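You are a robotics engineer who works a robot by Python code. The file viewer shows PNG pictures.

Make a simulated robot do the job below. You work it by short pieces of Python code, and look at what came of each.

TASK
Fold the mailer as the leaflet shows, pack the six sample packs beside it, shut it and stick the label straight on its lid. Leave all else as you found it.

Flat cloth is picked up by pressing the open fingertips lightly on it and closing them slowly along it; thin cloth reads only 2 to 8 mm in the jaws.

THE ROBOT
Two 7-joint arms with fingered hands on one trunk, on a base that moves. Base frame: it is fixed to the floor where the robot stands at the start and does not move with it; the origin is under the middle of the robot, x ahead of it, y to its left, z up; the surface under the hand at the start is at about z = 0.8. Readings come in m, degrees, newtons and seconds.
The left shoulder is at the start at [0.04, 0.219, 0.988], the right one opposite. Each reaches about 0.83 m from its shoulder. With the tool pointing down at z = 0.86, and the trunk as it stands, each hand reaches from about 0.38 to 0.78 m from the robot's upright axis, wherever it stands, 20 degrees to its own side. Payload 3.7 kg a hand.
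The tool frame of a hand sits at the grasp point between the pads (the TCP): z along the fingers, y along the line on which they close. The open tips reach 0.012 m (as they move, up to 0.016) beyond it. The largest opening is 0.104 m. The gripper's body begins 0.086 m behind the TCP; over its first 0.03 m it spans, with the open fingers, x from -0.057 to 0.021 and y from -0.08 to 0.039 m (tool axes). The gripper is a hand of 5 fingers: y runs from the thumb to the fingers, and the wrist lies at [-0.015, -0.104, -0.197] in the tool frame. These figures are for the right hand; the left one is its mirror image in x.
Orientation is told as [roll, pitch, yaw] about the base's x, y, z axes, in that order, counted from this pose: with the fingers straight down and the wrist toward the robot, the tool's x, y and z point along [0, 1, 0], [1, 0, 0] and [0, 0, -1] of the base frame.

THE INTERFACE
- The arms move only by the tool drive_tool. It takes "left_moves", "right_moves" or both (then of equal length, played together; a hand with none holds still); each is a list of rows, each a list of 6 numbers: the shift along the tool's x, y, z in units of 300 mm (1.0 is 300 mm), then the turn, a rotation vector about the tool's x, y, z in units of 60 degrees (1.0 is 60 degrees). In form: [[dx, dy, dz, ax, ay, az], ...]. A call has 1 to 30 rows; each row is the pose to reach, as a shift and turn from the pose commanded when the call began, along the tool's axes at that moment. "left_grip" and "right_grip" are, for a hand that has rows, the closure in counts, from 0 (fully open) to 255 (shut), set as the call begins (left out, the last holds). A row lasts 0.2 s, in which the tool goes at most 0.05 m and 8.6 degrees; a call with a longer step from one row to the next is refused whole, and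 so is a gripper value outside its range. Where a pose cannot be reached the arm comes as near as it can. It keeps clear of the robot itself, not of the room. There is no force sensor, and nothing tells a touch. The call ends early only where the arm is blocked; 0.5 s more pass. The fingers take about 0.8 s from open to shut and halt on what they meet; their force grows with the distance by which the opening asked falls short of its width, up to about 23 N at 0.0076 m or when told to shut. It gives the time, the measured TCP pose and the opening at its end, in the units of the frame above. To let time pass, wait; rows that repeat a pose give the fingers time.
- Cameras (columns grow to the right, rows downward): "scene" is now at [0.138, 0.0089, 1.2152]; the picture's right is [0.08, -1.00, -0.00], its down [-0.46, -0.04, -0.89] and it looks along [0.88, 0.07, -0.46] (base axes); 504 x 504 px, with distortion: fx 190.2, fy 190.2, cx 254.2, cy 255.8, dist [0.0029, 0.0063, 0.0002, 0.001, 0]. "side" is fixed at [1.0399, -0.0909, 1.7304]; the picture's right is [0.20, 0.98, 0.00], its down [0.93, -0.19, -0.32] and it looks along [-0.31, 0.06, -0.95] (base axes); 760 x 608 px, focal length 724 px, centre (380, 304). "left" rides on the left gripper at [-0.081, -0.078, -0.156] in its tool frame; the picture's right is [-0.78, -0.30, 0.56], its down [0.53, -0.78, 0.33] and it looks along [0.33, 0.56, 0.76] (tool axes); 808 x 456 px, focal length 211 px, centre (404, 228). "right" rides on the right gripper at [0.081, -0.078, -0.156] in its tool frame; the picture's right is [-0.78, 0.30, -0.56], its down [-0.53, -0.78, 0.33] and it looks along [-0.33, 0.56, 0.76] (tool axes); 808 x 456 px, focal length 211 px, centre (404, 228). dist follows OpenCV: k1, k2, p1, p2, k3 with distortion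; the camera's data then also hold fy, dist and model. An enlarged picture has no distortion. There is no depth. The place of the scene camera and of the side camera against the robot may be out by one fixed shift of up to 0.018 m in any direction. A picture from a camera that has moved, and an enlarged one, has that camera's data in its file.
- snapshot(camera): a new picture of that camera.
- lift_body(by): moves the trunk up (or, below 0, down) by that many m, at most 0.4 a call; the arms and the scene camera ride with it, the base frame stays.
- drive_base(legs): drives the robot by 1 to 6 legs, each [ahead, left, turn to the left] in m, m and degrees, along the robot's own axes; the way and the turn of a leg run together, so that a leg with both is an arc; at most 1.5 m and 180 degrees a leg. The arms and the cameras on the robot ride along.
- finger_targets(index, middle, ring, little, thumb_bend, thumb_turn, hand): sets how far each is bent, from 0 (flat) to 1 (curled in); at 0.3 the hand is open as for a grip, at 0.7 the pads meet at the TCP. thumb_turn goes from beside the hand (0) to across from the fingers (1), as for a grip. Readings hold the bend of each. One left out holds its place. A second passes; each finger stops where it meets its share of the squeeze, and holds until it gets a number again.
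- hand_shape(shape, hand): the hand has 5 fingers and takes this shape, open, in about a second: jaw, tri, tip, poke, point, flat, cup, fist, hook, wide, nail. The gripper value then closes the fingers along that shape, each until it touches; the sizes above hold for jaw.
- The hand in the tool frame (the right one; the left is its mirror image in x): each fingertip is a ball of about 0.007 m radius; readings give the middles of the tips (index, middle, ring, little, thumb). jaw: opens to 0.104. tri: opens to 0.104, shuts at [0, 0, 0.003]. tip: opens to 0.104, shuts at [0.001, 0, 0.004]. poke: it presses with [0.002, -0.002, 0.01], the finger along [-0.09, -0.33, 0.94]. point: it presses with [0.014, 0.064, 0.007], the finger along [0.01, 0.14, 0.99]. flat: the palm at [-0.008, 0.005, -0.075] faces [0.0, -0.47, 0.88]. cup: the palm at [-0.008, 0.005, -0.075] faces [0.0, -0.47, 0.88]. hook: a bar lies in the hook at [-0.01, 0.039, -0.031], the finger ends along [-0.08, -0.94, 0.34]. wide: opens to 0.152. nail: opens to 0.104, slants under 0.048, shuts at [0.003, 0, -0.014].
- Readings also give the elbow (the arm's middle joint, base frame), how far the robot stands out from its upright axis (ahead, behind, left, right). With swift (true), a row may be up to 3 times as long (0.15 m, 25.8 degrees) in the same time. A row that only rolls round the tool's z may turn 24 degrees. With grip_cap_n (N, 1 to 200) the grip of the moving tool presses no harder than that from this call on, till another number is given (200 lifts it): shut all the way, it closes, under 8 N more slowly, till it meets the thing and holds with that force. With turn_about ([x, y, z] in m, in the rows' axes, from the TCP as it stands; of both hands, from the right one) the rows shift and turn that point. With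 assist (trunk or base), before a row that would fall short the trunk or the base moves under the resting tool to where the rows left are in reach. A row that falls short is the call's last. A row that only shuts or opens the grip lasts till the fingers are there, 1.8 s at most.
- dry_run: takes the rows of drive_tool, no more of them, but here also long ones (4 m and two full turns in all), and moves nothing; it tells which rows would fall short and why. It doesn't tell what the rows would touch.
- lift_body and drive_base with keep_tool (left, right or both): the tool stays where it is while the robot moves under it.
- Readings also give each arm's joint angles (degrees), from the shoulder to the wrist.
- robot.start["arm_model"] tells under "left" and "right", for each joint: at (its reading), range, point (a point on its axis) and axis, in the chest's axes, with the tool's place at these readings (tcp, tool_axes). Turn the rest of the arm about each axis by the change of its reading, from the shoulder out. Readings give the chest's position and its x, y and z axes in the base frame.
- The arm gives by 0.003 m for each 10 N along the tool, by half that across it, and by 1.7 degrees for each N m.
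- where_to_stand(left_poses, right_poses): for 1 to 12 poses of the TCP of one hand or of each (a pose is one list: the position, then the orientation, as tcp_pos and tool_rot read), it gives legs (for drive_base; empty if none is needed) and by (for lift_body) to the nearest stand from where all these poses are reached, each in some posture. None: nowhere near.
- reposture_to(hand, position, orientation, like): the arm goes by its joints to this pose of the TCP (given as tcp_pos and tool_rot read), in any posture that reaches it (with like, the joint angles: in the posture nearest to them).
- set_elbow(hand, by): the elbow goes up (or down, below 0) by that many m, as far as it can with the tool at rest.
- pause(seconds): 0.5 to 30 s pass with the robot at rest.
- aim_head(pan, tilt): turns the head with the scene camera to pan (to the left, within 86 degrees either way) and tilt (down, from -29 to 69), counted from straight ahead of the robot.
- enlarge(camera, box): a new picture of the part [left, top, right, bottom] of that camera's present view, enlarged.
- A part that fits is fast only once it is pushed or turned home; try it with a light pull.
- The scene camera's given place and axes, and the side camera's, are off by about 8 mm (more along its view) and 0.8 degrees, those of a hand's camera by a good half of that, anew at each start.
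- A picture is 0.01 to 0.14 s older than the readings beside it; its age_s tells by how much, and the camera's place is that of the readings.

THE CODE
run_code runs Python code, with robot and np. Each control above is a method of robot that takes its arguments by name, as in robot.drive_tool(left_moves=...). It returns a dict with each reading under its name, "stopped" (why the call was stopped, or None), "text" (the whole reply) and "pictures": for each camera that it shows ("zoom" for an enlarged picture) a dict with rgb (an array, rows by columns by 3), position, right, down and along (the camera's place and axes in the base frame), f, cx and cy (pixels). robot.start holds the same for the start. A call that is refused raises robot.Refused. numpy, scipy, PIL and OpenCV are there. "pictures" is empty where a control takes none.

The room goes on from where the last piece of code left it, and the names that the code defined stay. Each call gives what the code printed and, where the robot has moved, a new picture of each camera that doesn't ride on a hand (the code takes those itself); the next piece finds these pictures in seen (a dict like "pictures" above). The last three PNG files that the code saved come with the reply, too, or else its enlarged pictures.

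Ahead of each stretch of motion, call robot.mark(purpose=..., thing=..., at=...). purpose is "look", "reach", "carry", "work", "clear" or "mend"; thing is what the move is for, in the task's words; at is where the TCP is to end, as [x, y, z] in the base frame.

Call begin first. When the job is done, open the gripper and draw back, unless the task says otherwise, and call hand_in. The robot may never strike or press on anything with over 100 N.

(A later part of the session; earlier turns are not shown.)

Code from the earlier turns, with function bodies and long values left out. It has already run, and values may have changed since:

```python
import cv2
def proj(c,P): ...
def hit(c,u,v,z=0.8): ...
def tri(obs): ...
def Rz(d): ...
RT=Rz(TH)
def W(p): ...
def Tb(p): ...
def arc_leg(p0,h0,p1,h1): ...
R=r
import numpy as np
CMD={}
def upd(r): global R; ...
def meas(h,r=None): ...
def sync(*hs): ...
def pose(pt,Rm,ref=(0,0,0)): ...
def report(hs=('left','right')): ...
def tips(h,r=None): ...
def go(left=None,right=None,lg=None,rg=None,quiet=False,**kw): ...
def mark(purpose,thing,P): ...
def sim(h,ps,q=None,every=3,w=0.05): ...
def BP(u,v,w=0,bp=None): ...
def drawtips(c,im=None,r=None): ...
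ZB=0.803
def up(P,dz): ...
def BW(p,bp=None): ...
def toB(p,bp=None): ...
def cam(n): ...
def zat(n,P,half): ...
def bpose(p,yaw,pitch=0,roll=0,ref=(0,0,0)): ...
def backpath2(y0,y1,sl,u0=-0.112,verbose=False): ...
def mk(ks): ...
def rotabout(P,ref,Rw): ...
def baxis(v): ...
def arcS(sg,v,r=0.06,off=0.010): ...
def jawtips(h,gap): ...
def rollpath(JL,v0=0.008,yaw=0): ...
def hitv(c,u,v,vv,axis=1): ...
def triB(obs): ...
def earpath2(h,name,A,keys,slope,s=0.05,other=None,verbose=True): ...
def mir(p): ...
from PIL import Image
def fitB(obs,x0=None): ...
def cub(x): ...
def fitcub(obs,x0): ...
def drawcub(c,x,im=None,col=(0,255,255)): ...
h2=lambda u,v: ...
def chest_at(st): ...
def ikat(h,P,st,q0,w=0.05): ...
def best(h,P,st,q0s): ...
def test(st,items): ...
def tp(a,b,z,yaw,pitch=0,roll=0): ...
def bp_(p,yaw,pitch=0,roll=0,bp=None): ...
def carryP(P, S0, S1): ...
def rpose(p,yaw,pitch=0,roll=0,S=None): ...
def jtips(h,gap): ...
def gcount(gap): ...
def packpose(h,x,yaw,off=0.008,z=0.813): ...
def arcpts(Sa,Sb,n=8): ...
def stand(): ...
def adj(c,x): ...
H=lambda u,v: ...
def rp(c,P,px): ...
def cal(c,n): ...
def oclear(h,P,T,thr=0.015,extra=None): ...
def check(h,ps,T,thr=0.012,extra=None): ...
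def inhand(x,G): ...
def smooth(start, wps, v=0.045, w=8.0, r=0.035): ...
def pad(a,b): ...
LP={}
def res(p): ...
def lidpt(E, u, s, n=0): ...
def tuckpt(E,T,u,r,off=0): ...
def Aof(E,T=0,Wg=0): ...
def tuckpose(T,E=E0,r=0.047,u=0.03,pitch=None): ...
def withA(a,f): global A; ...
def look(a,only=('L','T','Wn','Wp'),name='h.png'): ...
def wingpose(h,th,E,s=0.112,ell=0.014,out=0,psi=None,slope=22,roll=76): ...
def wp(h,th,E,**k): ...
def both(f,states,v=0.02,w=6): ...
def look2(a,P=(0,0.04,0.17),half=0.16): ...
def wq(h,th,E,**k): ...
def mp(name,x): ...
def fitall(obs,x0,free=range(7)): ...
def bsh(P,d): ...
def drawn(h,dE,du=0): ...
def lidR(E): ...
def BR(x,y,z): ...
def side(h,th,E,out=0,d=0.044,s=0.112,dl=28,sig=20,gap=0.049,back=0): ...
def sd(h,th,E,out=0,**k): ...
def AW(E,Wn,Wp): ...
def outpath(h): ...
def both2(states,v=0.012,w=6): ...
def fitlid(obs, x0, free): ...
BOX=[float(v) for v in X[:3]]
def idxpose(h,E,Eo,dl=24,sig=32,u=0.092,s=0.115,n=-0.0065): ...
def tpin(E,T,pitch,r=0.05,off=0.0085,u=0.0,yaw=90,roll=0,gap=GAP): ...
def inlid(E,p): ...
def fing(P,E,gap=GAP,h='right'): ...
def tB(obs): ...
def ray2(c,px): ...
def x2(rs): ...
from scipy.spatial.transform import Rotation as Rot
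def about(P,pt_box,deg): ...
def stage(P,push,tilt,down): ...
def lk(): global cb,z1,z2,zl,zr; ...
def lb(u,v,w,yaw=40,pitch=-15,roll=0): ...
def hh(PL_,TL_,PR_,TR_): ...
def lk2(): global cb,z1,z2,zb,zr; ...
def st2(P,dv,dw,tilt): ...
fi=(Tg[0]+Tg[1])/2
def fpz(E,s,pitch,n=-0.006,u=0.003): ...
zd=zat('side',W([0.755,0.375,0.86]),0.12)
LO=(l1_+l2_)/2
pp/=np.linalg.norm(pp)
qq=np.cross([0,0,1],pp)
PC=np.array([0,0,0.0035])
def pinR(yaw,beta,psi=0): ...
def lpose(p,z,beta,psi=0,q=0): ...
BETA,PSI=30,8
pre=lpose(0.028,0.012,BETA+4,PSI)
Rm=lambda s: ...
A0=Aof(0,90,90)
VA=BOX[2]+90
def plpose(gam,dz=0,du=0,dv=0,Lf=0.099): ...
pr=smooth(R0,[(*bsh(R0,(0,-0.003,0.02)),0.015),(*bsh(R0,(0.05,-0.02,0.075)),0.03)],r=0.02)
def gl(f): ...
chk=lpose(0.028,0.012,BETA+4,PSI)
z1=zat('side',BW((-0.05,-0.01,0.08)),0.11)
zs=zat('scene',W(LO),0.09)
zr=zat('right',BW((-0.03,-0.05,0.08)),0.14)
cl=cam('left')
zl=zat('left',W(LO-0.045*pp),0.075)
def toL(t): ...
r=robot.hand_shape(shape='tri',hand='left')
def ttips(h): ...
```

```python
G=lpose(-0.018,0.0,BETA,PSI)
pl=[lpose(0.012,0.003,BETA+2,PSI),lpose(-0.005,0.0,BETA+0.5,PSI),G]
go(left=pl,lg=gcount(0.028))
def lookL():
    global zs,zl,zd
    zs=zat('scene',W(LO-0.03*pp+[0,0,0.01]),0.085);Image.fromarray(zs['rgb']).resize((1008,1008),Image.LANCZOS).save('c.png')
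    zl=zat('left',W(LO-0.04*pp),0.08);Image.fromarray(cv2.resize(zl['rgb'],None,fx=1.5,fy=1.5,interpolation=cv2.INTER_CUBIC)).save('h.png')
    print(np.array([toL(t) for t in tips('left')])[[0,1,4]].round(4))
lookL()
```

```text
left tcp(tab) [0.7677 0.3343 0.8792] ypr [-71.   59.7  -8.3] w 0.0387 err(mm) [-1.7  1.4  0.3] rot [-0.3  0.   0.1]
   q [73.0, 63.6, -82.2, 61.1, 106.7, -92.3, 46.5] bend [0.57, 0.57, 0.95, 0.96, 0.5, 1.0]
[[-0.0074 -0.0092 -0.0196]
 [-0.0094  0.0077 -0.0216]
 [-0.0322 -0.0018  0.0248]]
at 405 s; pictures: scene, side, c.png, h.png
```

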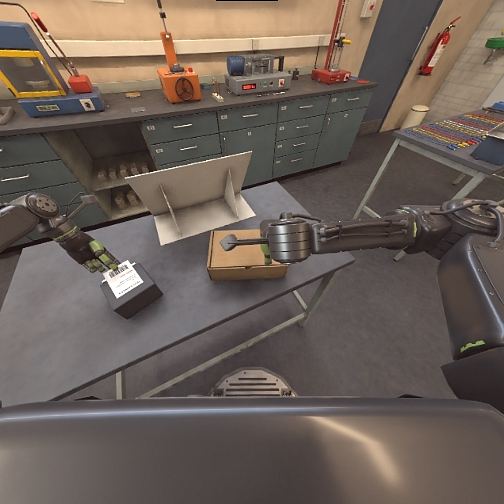

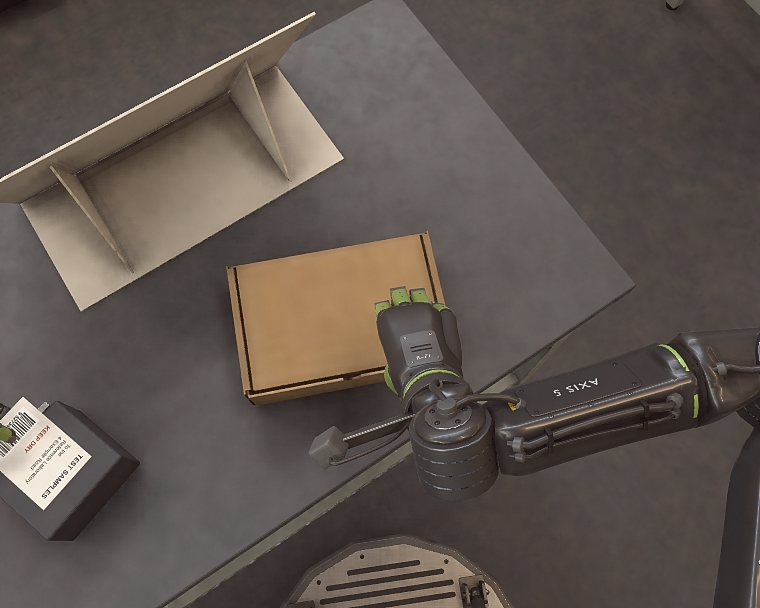

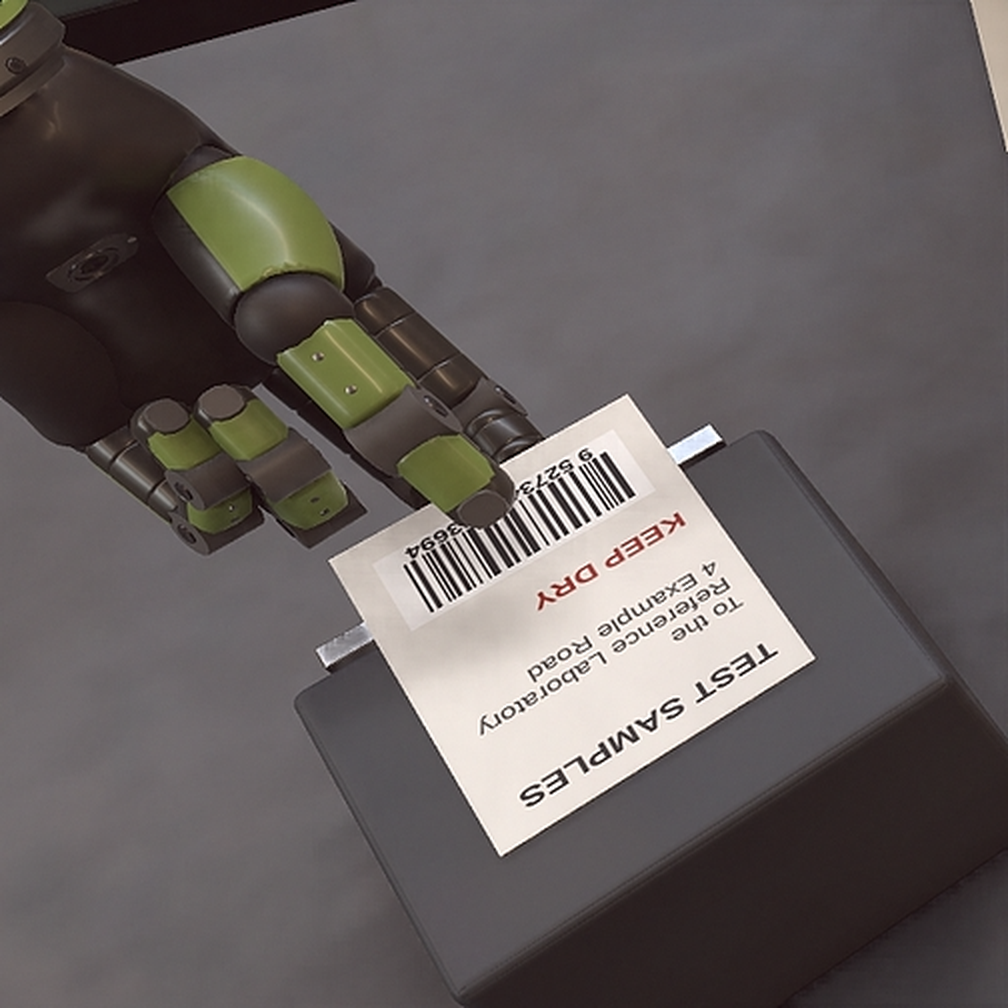

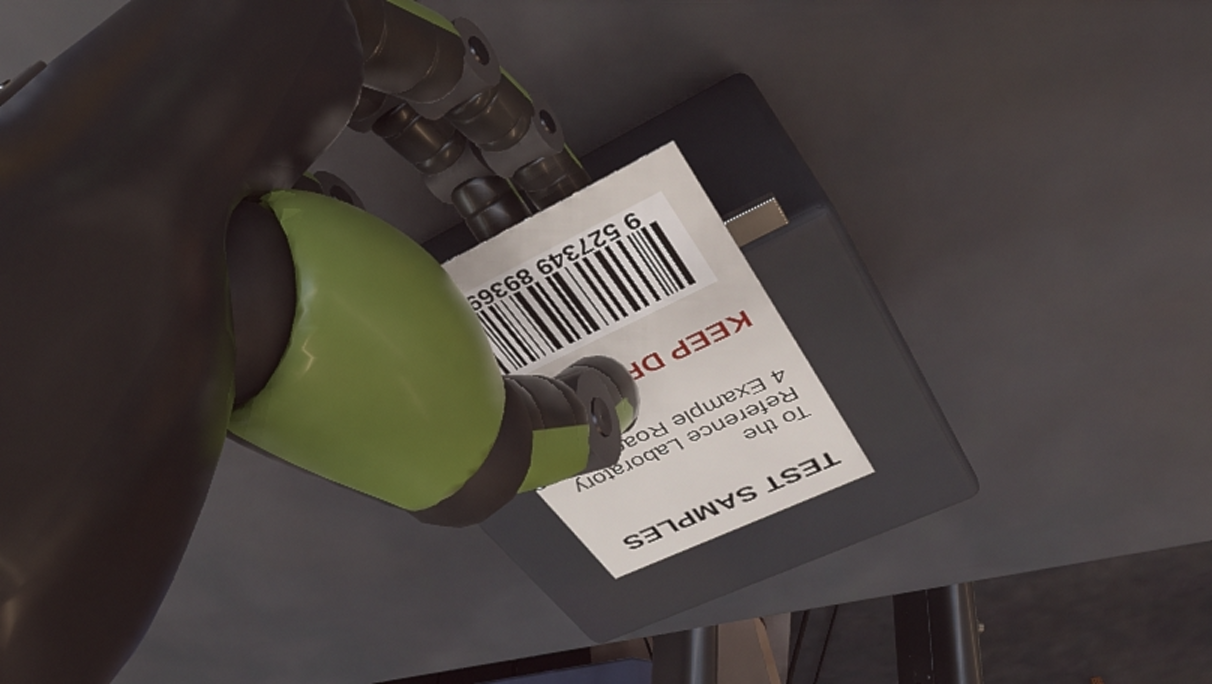

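```python
G=lpose(-0.0165,0.0,BETA,PSI)
go(left=[G]*5,lg=255,grip_cap_n=10)
lookL()
```

```text
left tcp(tab) [0.7686 0.3321 0.8776] ypr [-71.   59.8  -8.3] w 0.0000 err(mm) [-1.3  0.6 -1.3] rot [-0.2  0.1  0.1]
   q [73.1, 63.1, -82.1, 59.9, 106.7, -92.6, 45.9] bend [0.68, 0.7, 0.95, 0.96, 0.7, 1.0]
[[-0.0143 -0.0102 -0.0079]
 [-0.0158  0.0077 -0.0088]
 [-0.0224 -0.0006  0.0056]]
at 406 s; pictures: scene, side, c.png, h.png
```

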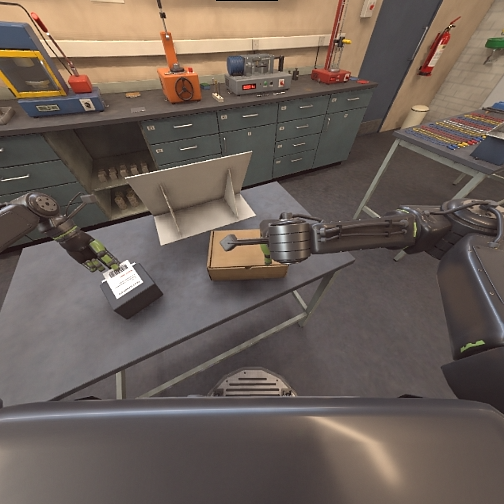

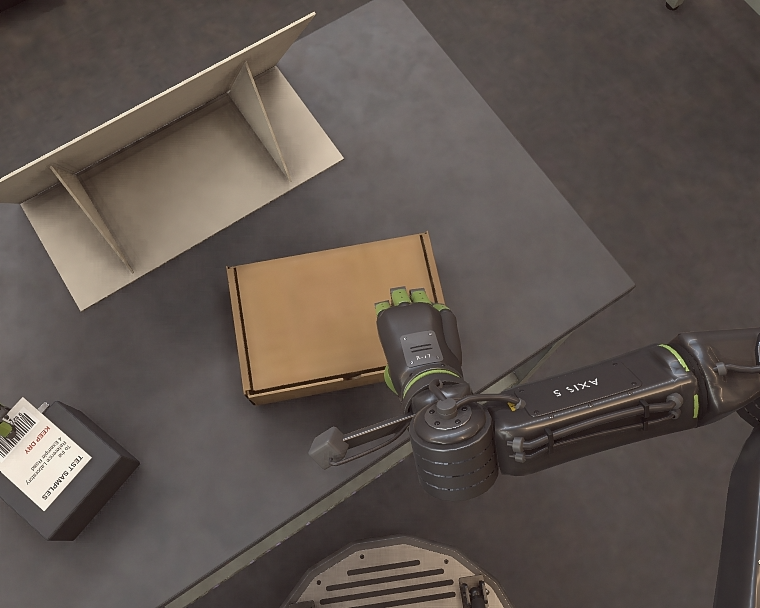

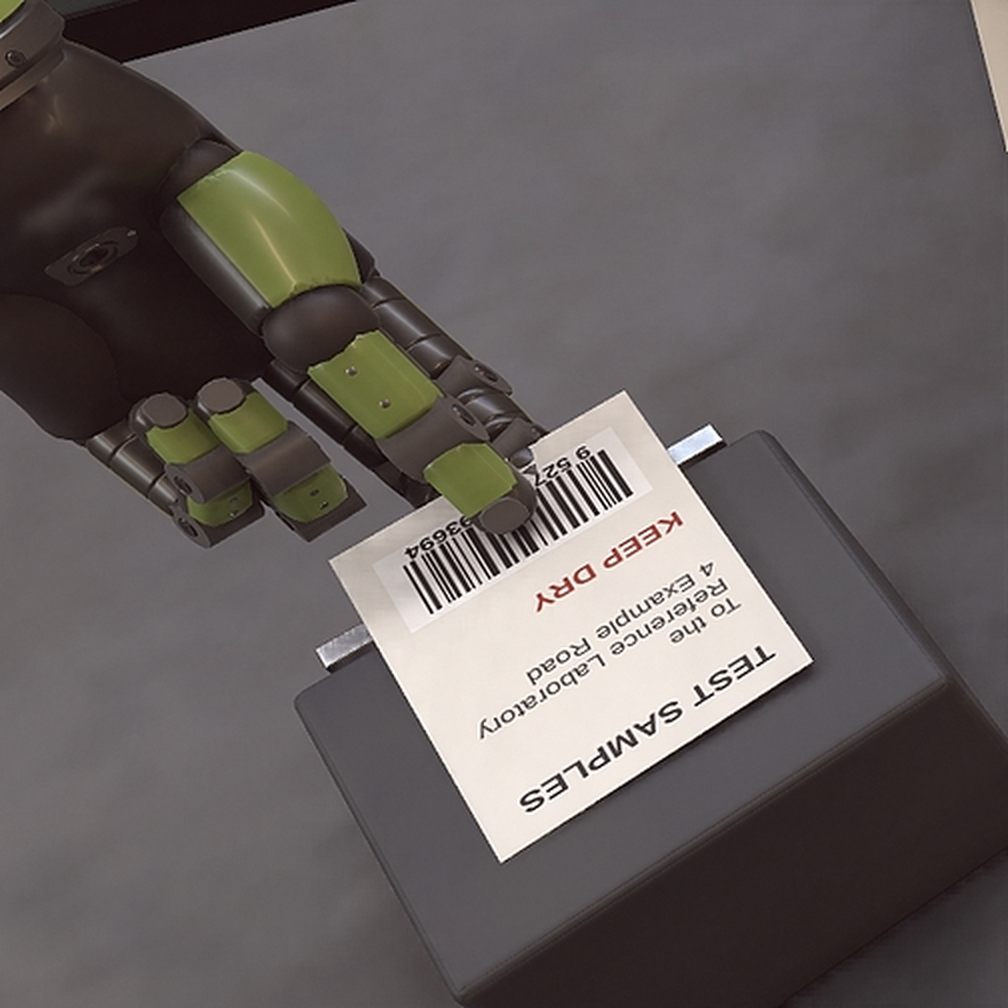

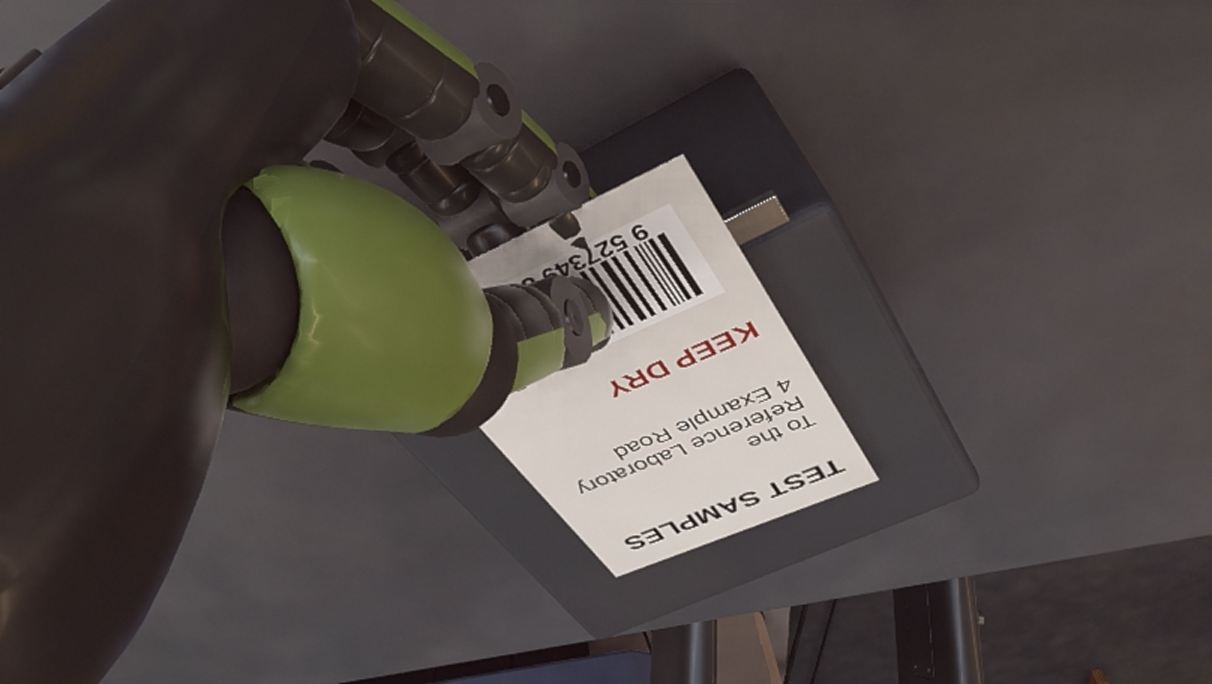

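```python
pl=[lpose(-0.0165+dp_,z_,BETA,PSI) for dp_,z_ in[(0,0.006),(0,0.014),(0,0.024),(0,0.035)]]
mark('carry','label',pl[-1])
go(left=pl)
lookL()
```

```text
left tcp(tab) [0.7699 0.3314 0.9144] ypr [-71.   59.7  -8.3] w 0.0000 err(mm) [ 0.  -0.1  0.5] rot [-0.3  0.   0.1]
   q [76.5, 64.4, -80.6, 61.7, 106.0, -97.0, 48.0] bend [0.71, 0.71, 1.0, 1.0, 0.71, 1.0]
[[-0.0122 -0.0088  0.032 ]
 [-0.0158  0.009   0.031 ]
 [-0.0196  0.      0.0417]]
at 408 s; pictures: scene, side, c.png, h.png
```

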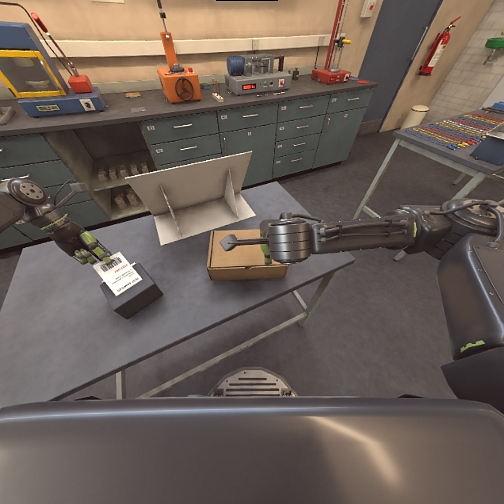

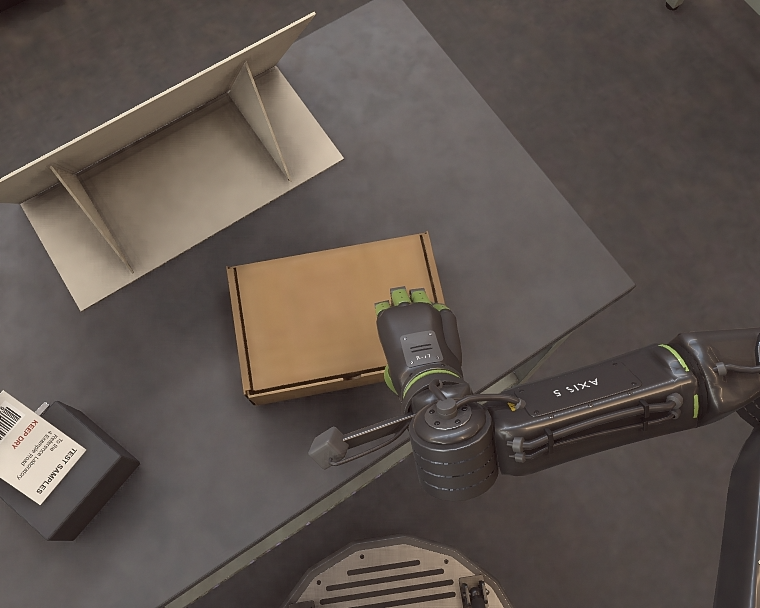

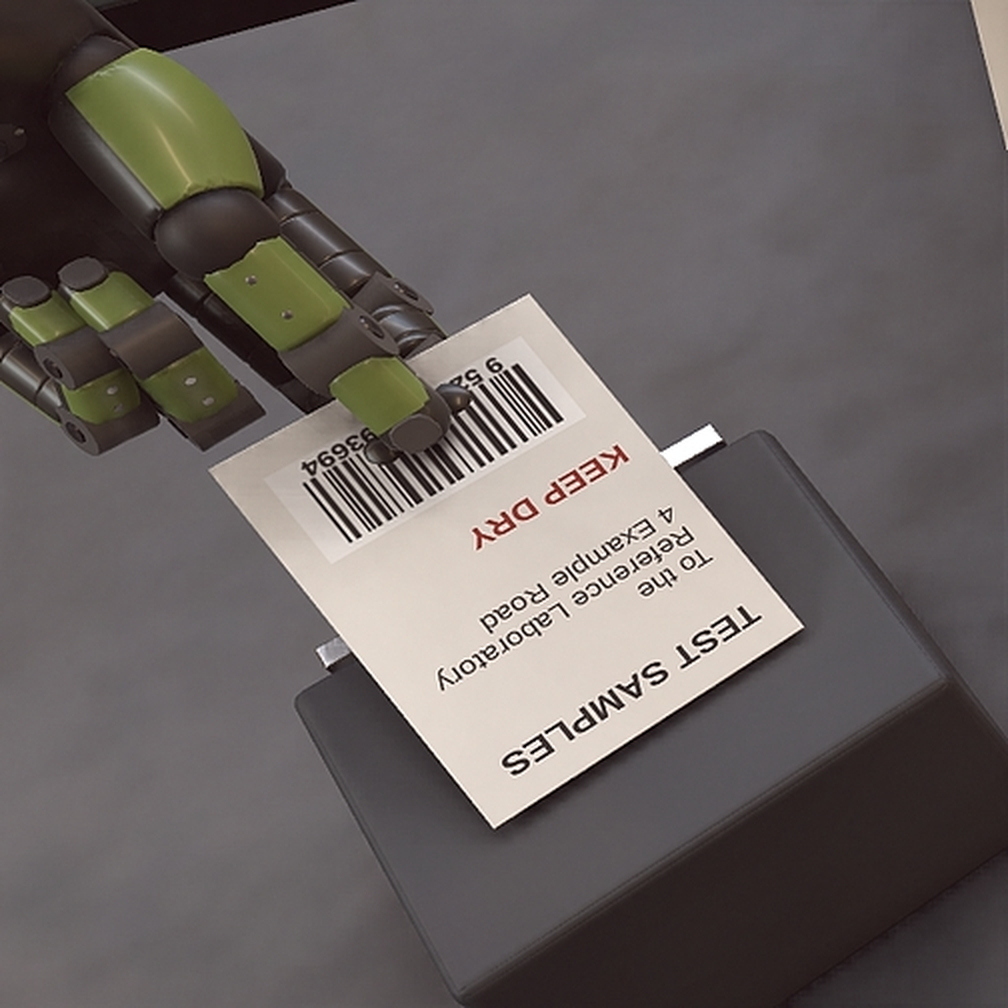

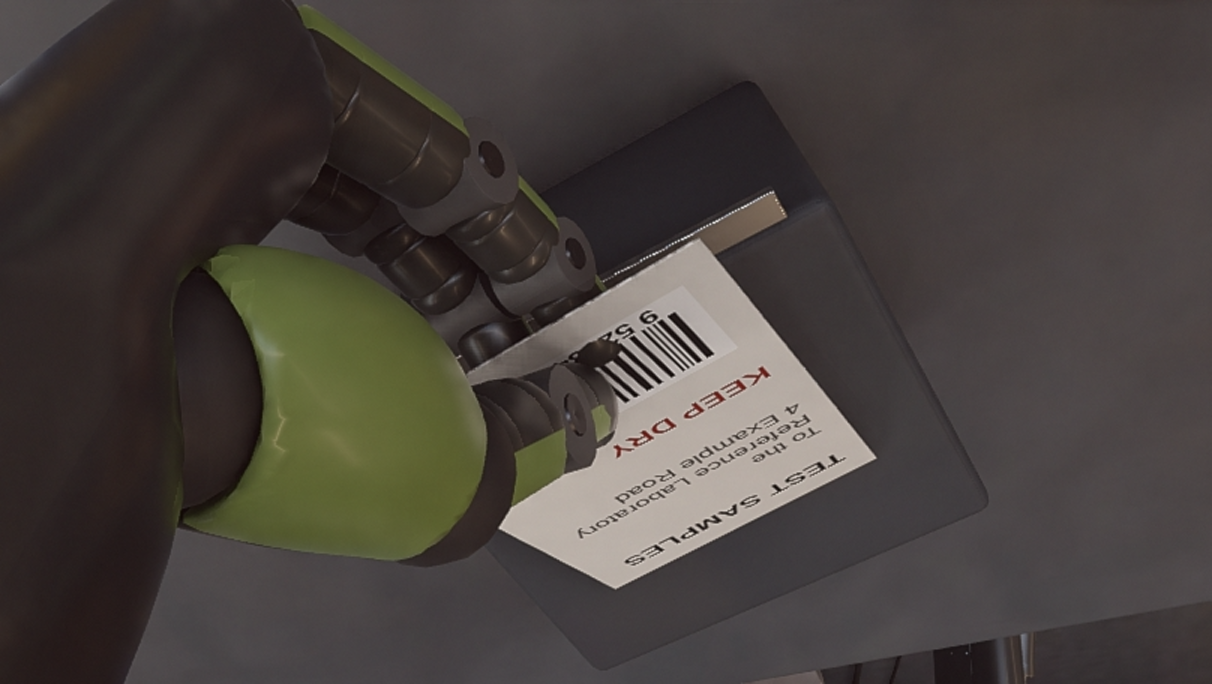

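```python
S0=stand();qR=np.array(R['right_joint angles']);qL=np.array(R['left_joint angles'])
def rpress(u,v,w,yaw=90,pitch=-8,roll=0): return bpose((u,v,w),yaw,pitch,roll,ref=fi)
def plp(beta,gam,dz=0,du=0,dv=0,Lf=0.099):
    g=np.radians(gam);return pose(BP(0.02+du,-0.0575+Lf*np.cos(g)+dv,0.079+Lf*np.sin(g)+dz),pinR(VA,beta,PSI),PC)
for st in[(0.46,0.9025,-120,1.165),(0.42,0.9025,-115,1.165),(0.42,0.9025,-120,1.165),(0.39,0.9025,-115,1.165)]:
    print(st)
    for P in(plp(30,22),plp(32,22,dv=0.03,dz=0.0),plp(35,22,dv=0.04,dz=0.06)):
        q,ep,er=ikat('left',P,st,qL);print('   L',q.round(0),round(ep,4),round(er,1))
    for P in(rpress(0.02,-0.047,0.088),rpress(0.0,0.05,0.086),rpress(0.02,-0.047,0.088,yaw=105)):
        q,ep,er=ikat('right',P,st,qR);print('   R',q.round(0),round(ep,4),round(er,1))
```

```text
(0.46, 0.9025, -120, 1.165)
   L [  82.   21.  -85.   48.  101. -102.   42.] 0.0 0.0
   L [  83.   14.  -85.   33.   99. -102.   34.] 0.0 0.0
   L [  89.   15.  -84.   35.   99. -105.   36.] 0.0 0.0
   R [ 77.  -3. -99. 108.  32. -98. 103.] 0.0 0.0
   R [ 78.  -6. -96.  86.  33. -83.  91.] 0.0 0.0
   R [ 78.   5. -99. 114.  30. -85.  91.] 0.0 0.0
(0.42, 0.9025, -115, 1.165)
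   L [  82.   19.  -85.   48.  101. -103.   39.] 0.0 0.0
   L [  83.   12.  -85.   33.   98. -103.   31.] 0.0 0.0
   L [  89.   13.  -84.   35.   98. -106.   33.] 0.0 0.0
   R [  77.   -6.  -99.  107.   33. -103.  107.] 0.0 0.0
   R [ 78.  -7. -96.  86.  33. -88.  95.] 0.0 0.0
   R [ 78.   2. -99. 113.  30. -91.  96.] 0.0 0.0
(0.42, 0.9025, -120, 1.165)
   L [  81.   29.  -84.   58.  102. -101.   44.] 0.0 0.0
   L [  82.   24.  -85.   46.  100. -102.   37.] 0.0 0.0
   L [  88.   25.  -83.   48.  100. -105.   39.] 0.0 0.0
   R [  77.  -10.  -99.  104.   32. -100.  105.] 0.0 0.0
   R [ 78. -13. -96.  82.  33. -85.  92.] 0.0 0.0
   R [ 78.  -2. -99. 110.  30. -88.  94.] 0.0 0.0
(0.39, 0.9025, -115, 1.165)
   L [  82.   25.  -85.   55.  101. -103.   40.] 0.0 0.0
   L [  83.   20.  -85.   43.   99. -102.   33.] 0.0 0.0
   L [  89.   20.  -84.   45.   99. -106.   35.] 0.0 0.0
   R [  76.  -11.  -99.  102.   33. -103.  108.] 0.0 0.0
   R [ 78. -12. -96.  83.  33. -89.  96.] 0.0 0.0
   R [ 77.  -3. -99. 110.  31. -92.  98.] 0.0 0.0
at 408 s; pictures: none, as the robot has not moved
```

```python
S1=np.array([0.44,0.9025,-120.])
Hov=plp(30,22,dz=0.045);Hov0=carryP(Hov,S1,S0)
Lc=CMD['left']
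w1=up(Lc,0.06);w1=(w1[0]+RT@np.array([-0.01,0.005,0]),w1[1])
pl=smooth(Lc,[(*w1,0.03),(*Hov0,0.04)],r=0.045)
Tt_=np.r_[ttips('left')]
withA(A0,lambda:check('left',pl,jtips('left',0),0.03))
sim('left',pl,every=3);print(Tb(Hov0[0]).round(3))
leg=arc_leg(S0,S0[2],S1,S1[2]);print(leg)
mark('carry','label',Hov)
go(left=pl)
zd=zat('side',CMD['left'][0]+RT@np.array([0.01,0.04,-0.02]),0.09);Image.fromarray(zd['rgb']).save('s.png')
```

```text
0 [  80.   65.  -80.   63.  106. -100.   50.] elbow [0.94 0.51 1.14] wrist [0.84 0.24 1.13] 
3 [  85.   57.  -82.   68.  107. -103.   54.] elbow [0.9  0.49 1.15] wrist [0.74 0.24 1.16] 
6 [  87.   40.  -86.   64.  108. -103.   51.] elbow [0.82 0.46 1.15] wrist [0.61 0.25 1.16] 
8 [  88.   26.  -89.   54.  107. -104.   44.] elbow [0.74 0.45 1.16] wrist [0.52 0.26 1.15] 
[0.51  0.385 0.966]
[0.0617320421800267, -0.1185198733149266, -5.0]
left tcp(tab) [0.5098 0.3839 0.965 ] ypr [-106.7   59.6   -7.8] w 0.0000 err(mm) [ 0.1 -1.1 -0.8] rot [-0.4  0.   0.4]
   q [88.6, 26.5, -86.3, 54.8, 106.2, -105.4, 45.6] bend [0.71, 0.71, 1.0, 1.0, 0.71, 1.0]
at 410 s; pictures: scene, side, s.png
```

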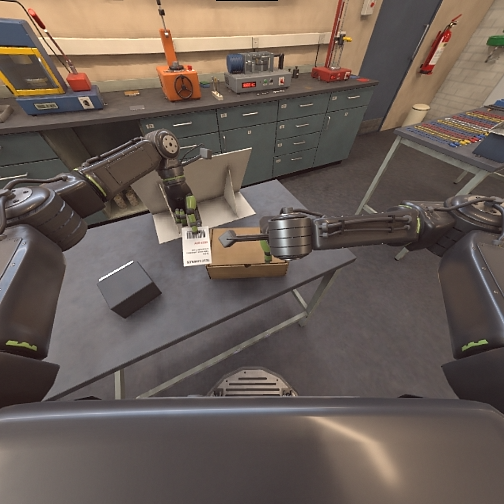

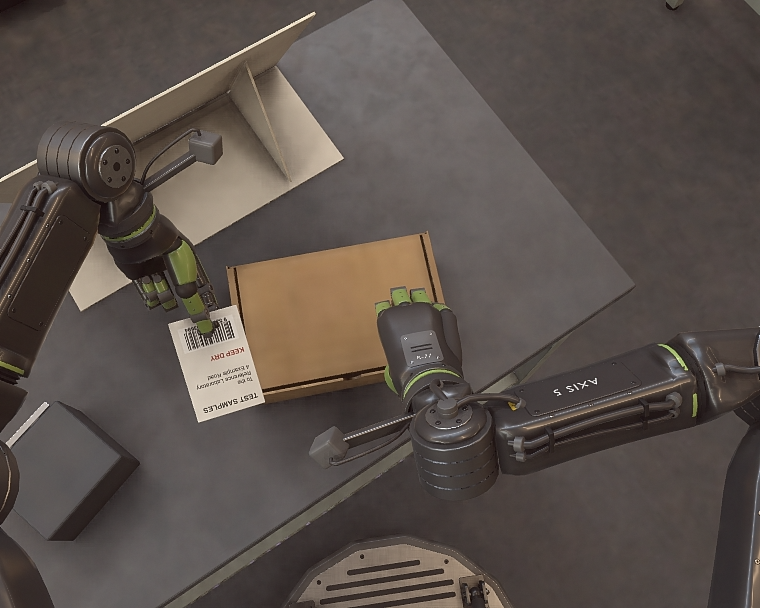

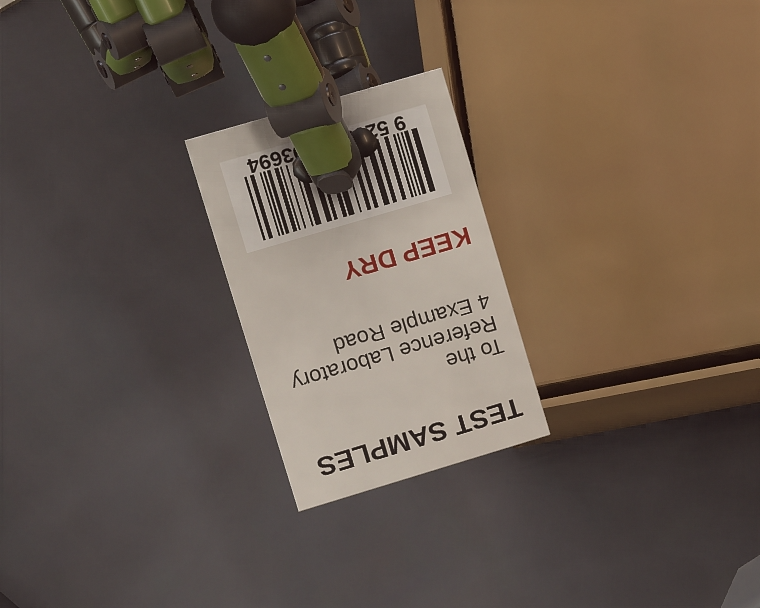

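```python
ctr=CMD['left'][0]+RT@np.array([0.01,0.04,-0.02])
zs=zat('scene',ctr,0.085);Image.fromarray(zs['rgb']).resize((1008,1008),Image.LANCZOS).save('c.png')
zl=zat('left',ctr,0.075);Image.fromarray(cv2.resize(zl['rgb'],None,fx=1.5,fy=1.5,interpolation=cv2.INTER_CUBIC)).save('h.png')
zb=zat('side',BW((0,0,0.08)),0.14);Image.fromarray(cv2.resize(zb['rgb'],None,fx=2,fy=2,interpolation=cv2.INTER_CUBIC)).save('s.png')
Pm1=meas('left')
```

```text
at 410 s; pictures: c.png, h.png, s.png
```

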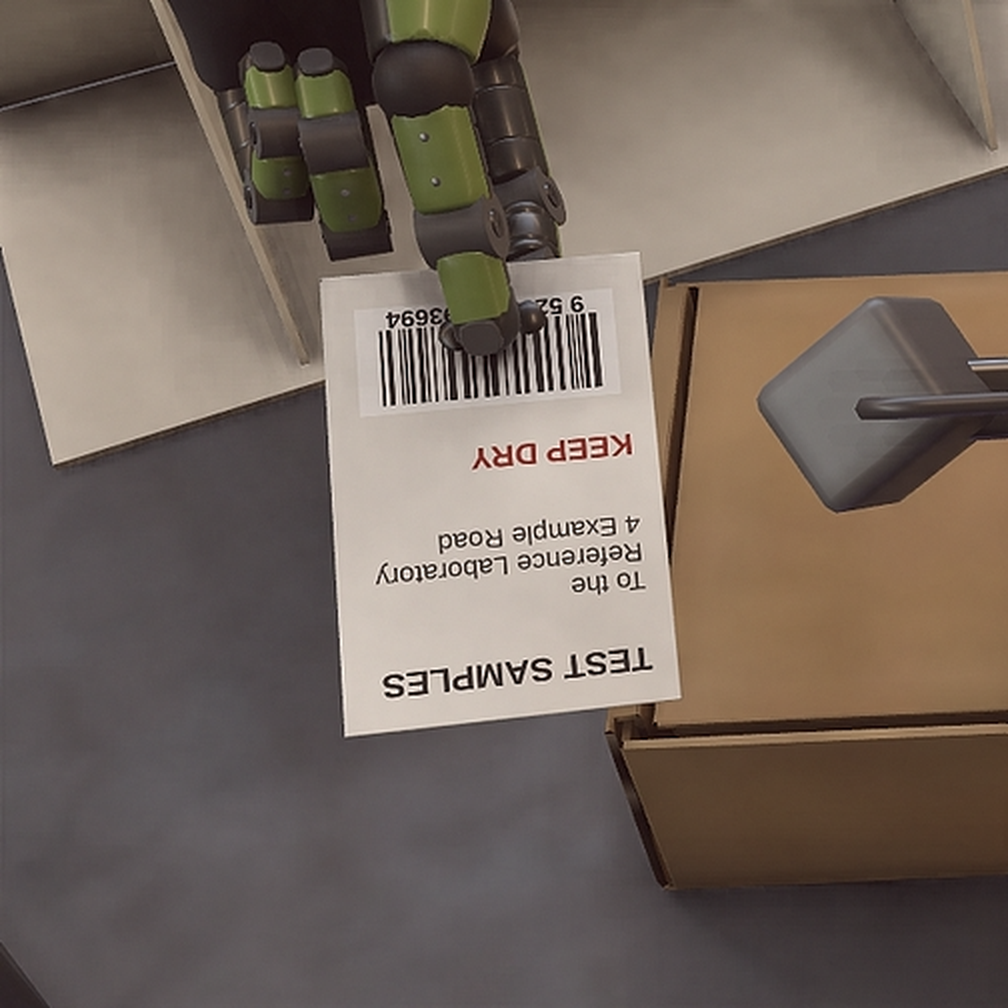

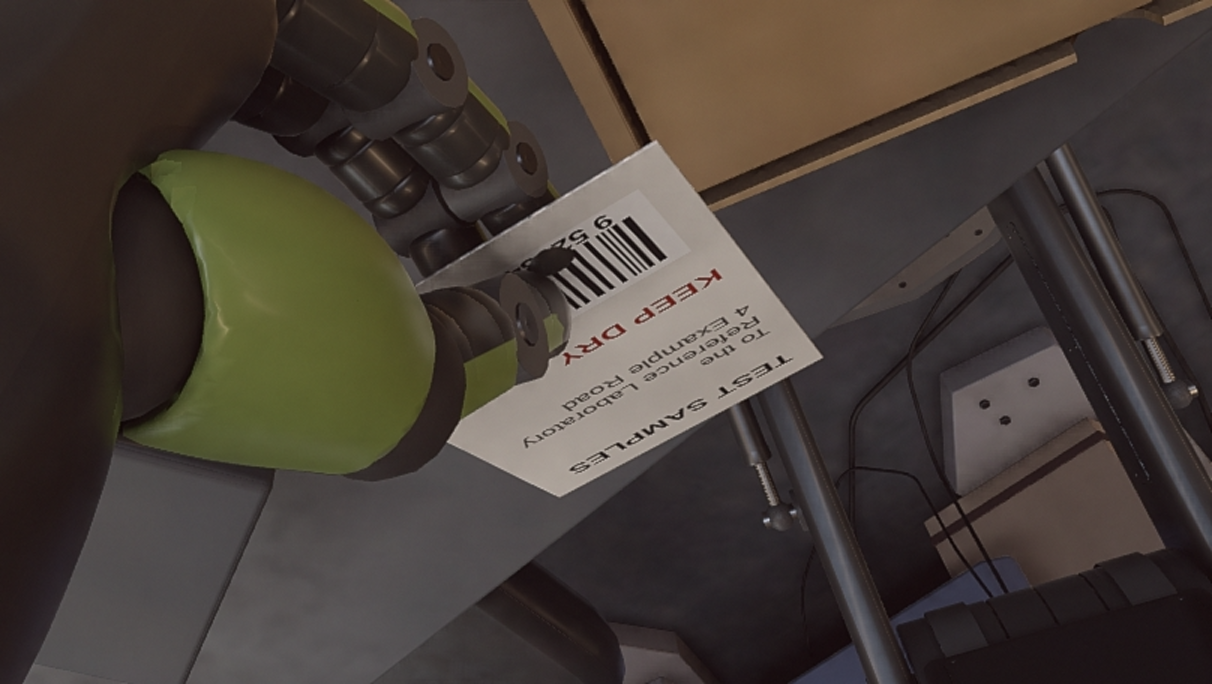

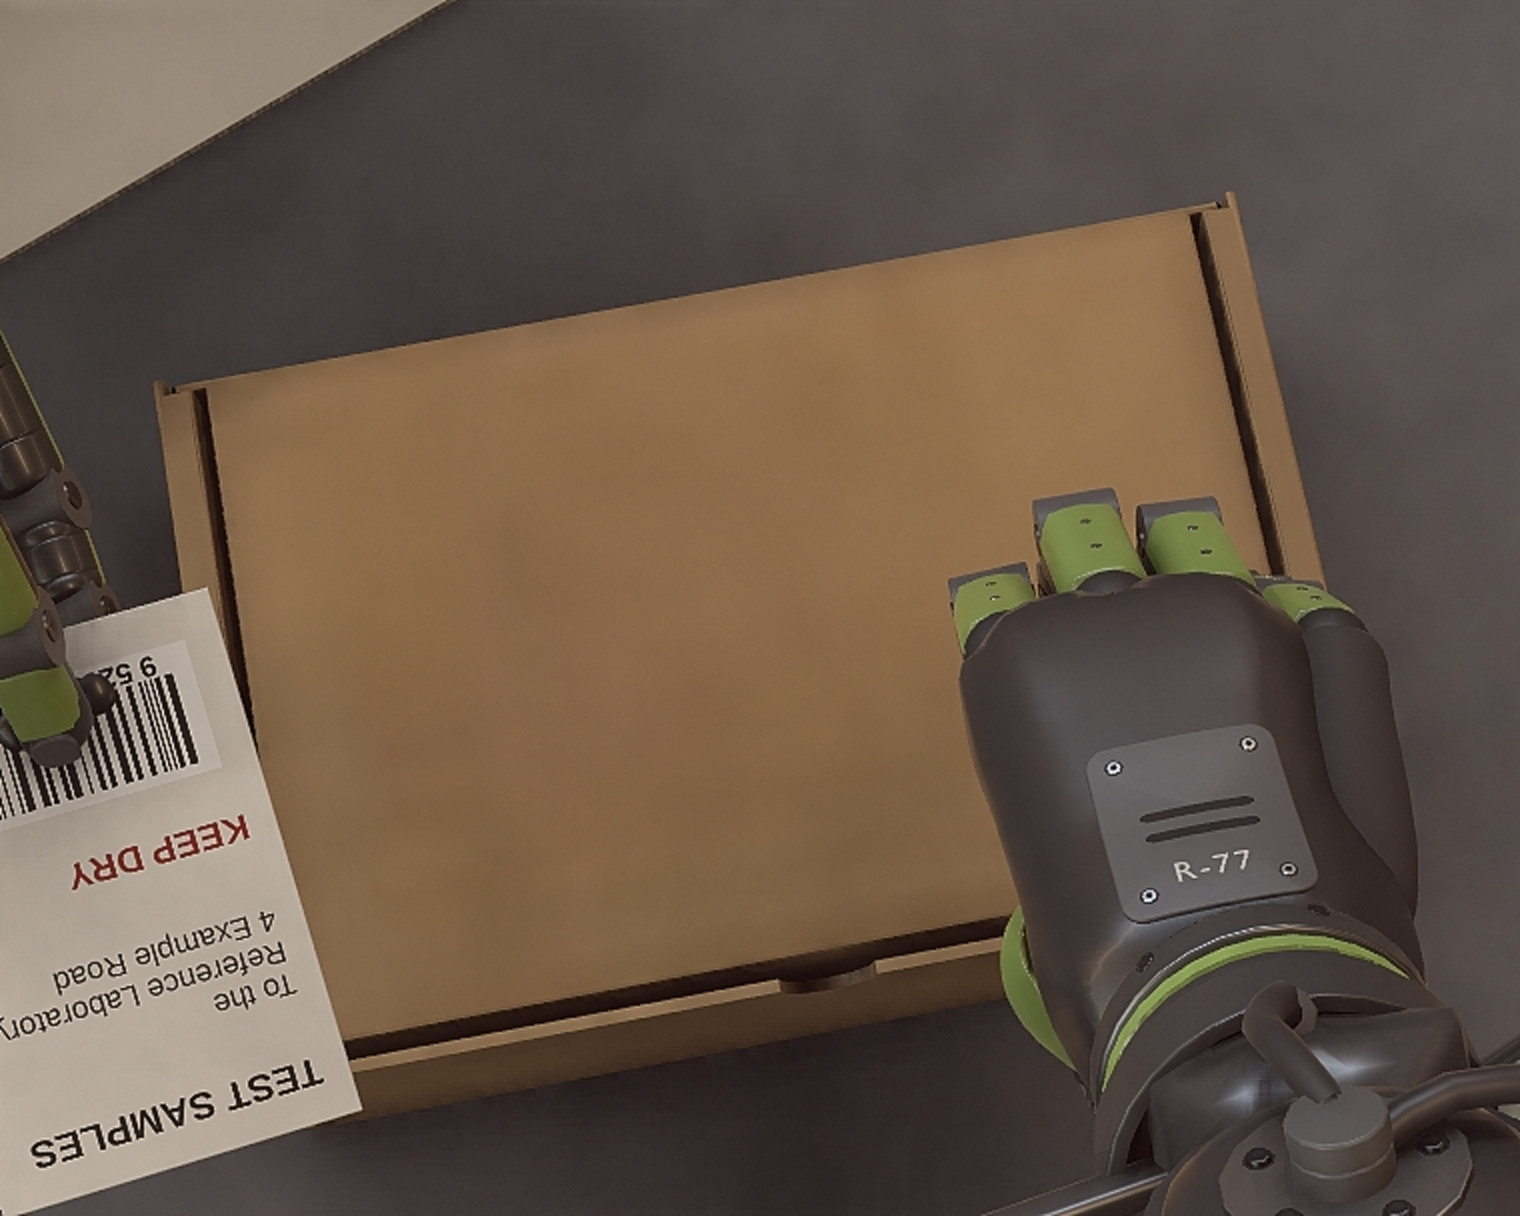

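```python
from scipy.optimize import least_squares
LW,LLn=0.0762,0.115
LC=dict(A=(-LW/2,LLn/2,0),B=(LW/2,LLn/2,0),C=(LW/2,-LLn/2,0),D=(-LW/2,-LLn/2,0))
Bm=lambda: RT@Rz(BOX[2])
def labpose(x): return BW(x[:3]),Bm()@Rot.from_euler('ZXY',x[3:6],degrees=True).as_matrix()
def fitlab(obs,x0):
    def res(x):
        c0,Rl=labpose(x);return np.concatenate([(proj(c,c0+Rl@np.array(LC[k]))[0]-np.array(px))/c['f']*np.linalg.norm(c0-c['position'])*1000*wt for c,px,k,wt in obs])
    s=least_squares(res,x0,x_scale=[.01,.01,.01,3,3,3]);print('res mm',s.fun.round(1));print('label u,v,w, yaw,tilt,roll',s.x.round(4));return s.x
for px in[(157,381),(1233,192),(205,388),(1190,212),(780,992),(876,974),(350,1040),(1000,918)]: print(px,toB(Tb(hit(zb,px[0]/2,px[1]/2,ZB+0.0775))).round(4))
o_side=[(zd,(185,140),'A',1),(zd,(442,68),'B',1),(zd,(550,434),'C',1),(zd,(298,511),'D',1)]
o_scene=[(zs,(160.5,139.5),'A',1),(zs,(319.5,126),'B',1),(zs,(340.5,349),'C',1),(zs,(172.5,368.5),'D',1)]
o_left=[(zl,(438,93.3),'B',1),(zl,(548.7,238),'C',1),(zl,(373.3,331.3),'D',1)]
x0=[-0.15,-0.05,0.14,5,22,0]
xa=fitlab(o_side+o_scene,x0);xb=fitlab(o_side+o_scene+o_left,x0);xc=fitlab(o_scene,xa);xd=fitlab(o_side,xa);xe=fitlab(o_left,xa)
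for x in(xa,xb,xe):
    c0,Rl=labpose(x);print('tips in label frame',((np.array([W(t) for t in tips('left')])[[0,1,4]]-c0)@Rl).round(4).tolist())
```

```text
(157, 381) [-0.13    0.0829  0.0775]
(1233, 192) [0.1295 0.0837 0.0775]
(205, 388) [-0.1191  0.0791  0.0775]
(1190, 212) [0.1183 0.0804 0.0775]
(780, 992) [-0.0112 -0.0887  0.0775]
(876, 974) [ 0.0107 -0.0887  0.0775]
(350, 1040) [-0.1073 -0.0816  0.0775]
(1000, 918) [ 0.0405 -0.0812  0.0775]
res mm [-0.1 -0.1 -0.4 -0.3 -0.1  0.3  0.4  0.1  0.2 -0.1  0.2 -0.  -0.3  0.3
  0.2 -0.1]
label u,v,w, yaw,tilt,roll [-0.1456 -0.0589  0.1448  6.1165 23.3202  2.5534]
res mm [ 0.1  0.5  0.   0.3  0.5  1.5  0.5  1.4 -0.1 -1.   0.3 -1.  -0.3 -0.4
 -0.5 -0.7 -0.6 -0.6  0.1  0.   0.2 -1.3]
label u,v,w, yaw,tilt,roll [-0.1448 -0.0607  0.148   6.0967 22.6642  2.3443]
res mm [-0.1  0.1  0.1 -0.  -0.   0.   0.  -0.1]
label u,v,w, yaw,tilt,roll [-0.1452 -0.06    0.146   6.3813 22.6351  2.5777]
res mm [-0.1 -0.   0.1 -0.1 -0.2  0.1  0.2  0. ]
label u,v,w, yaw,tilt,roll [-0.1453 -0.0593  0.1455  5.6759 25.1326  4.3847]
res mm [ 0.  0. -0.  0.  0. -0.]
label u,v,w, yaw,tilt,roll [-0.1446 -0.0595  0.1508  5.8766 23.366   3.5131]
tips in label frame [[0.0098, 0.0395, -0.0035], [-0.0071, 0.0375, -0.004], [0.0004, 0.0366, 0.0078]]
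tips in label frame [[0.0094, 0.04, -0.0068], [-0.0075, 0.038, -0.0073], [0.0001, 0.037, 0.0046]]
tips in label frame [[0.0092, 0.0378, -0.0093], [-0.0076, 0.0357, -0.01], [-0.0003, 0.0349, 0.002]]
at 410 s; pictures: none, as the robot has not moved
```

```python
BOX[2]+=0.2
c0,Rl=labpose(xa*[1,1,1,1,1,1]+[0,0,0.001,-0.2,-0.3,0.2]);INH=(Pm1[1].T@(c0-Pm1[0]),Pm1[1].T@Rl)
mark('carry','label',Hov)
r=robot.drive_base(legs=[leg]);upd(r);print(r['stopped']);sync();report();print(stand())
def looklab():
    global zd,zs,zl,zr
    zd=zat('side',BW((0.0,0.0,0.09)),0.135);Image.fromarray(cv2.resize(zd['rgb'],None,fx=2,fy=2,interpolation=cv2.INTER_CUBIC)).save('s.png')
    zs=zat('scene',BW((0.0,0.0,0.09)),0.15);Image.fromarray(zs['rgb']).resize((1008,1008),Image.LANCZOS).save('c.png')
    zr=zat('right',BW((0.02,0,0.10)),0.09);zl=zat('left',BW((0.02,-0.01,0.10)),0.1);Image.fromarray(np.vstack([zr['rgb'],zl['rgb']])).save('h.png')
looklab()
```

```text
None
left tcp(tab) [0.3321 0.3904 0.9662] ypr [-111.9   60.1   -7.6] w 0.0000 err(mm) [0. 0. 0.] rot [0. 0. 0.]
   q [88.5, 26.1, -86.4, 54.2, 106.1, -105.8, 45.0] bend [0.7, 0.71, 1.0, 1.0, 0.71, 1.0]
right tcp(tab) [0.184  0.5449 0.9592] ypr [-117.5   -8.1    0.1] w 0.0629 err(mm) [0. 0. 0.] rot [0. 0. 0.]
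   q [86.7, 28.8, -89.3, 127.1, 42.0, -94.5, 93.1] bend [0.47, 0.46, 0.46, 0.46, 0.45, 0.99]
[   0.4451    0.9027 -120.2   ]
at 412 s; pictures: scene, side, s.png, c.png, h.png
```

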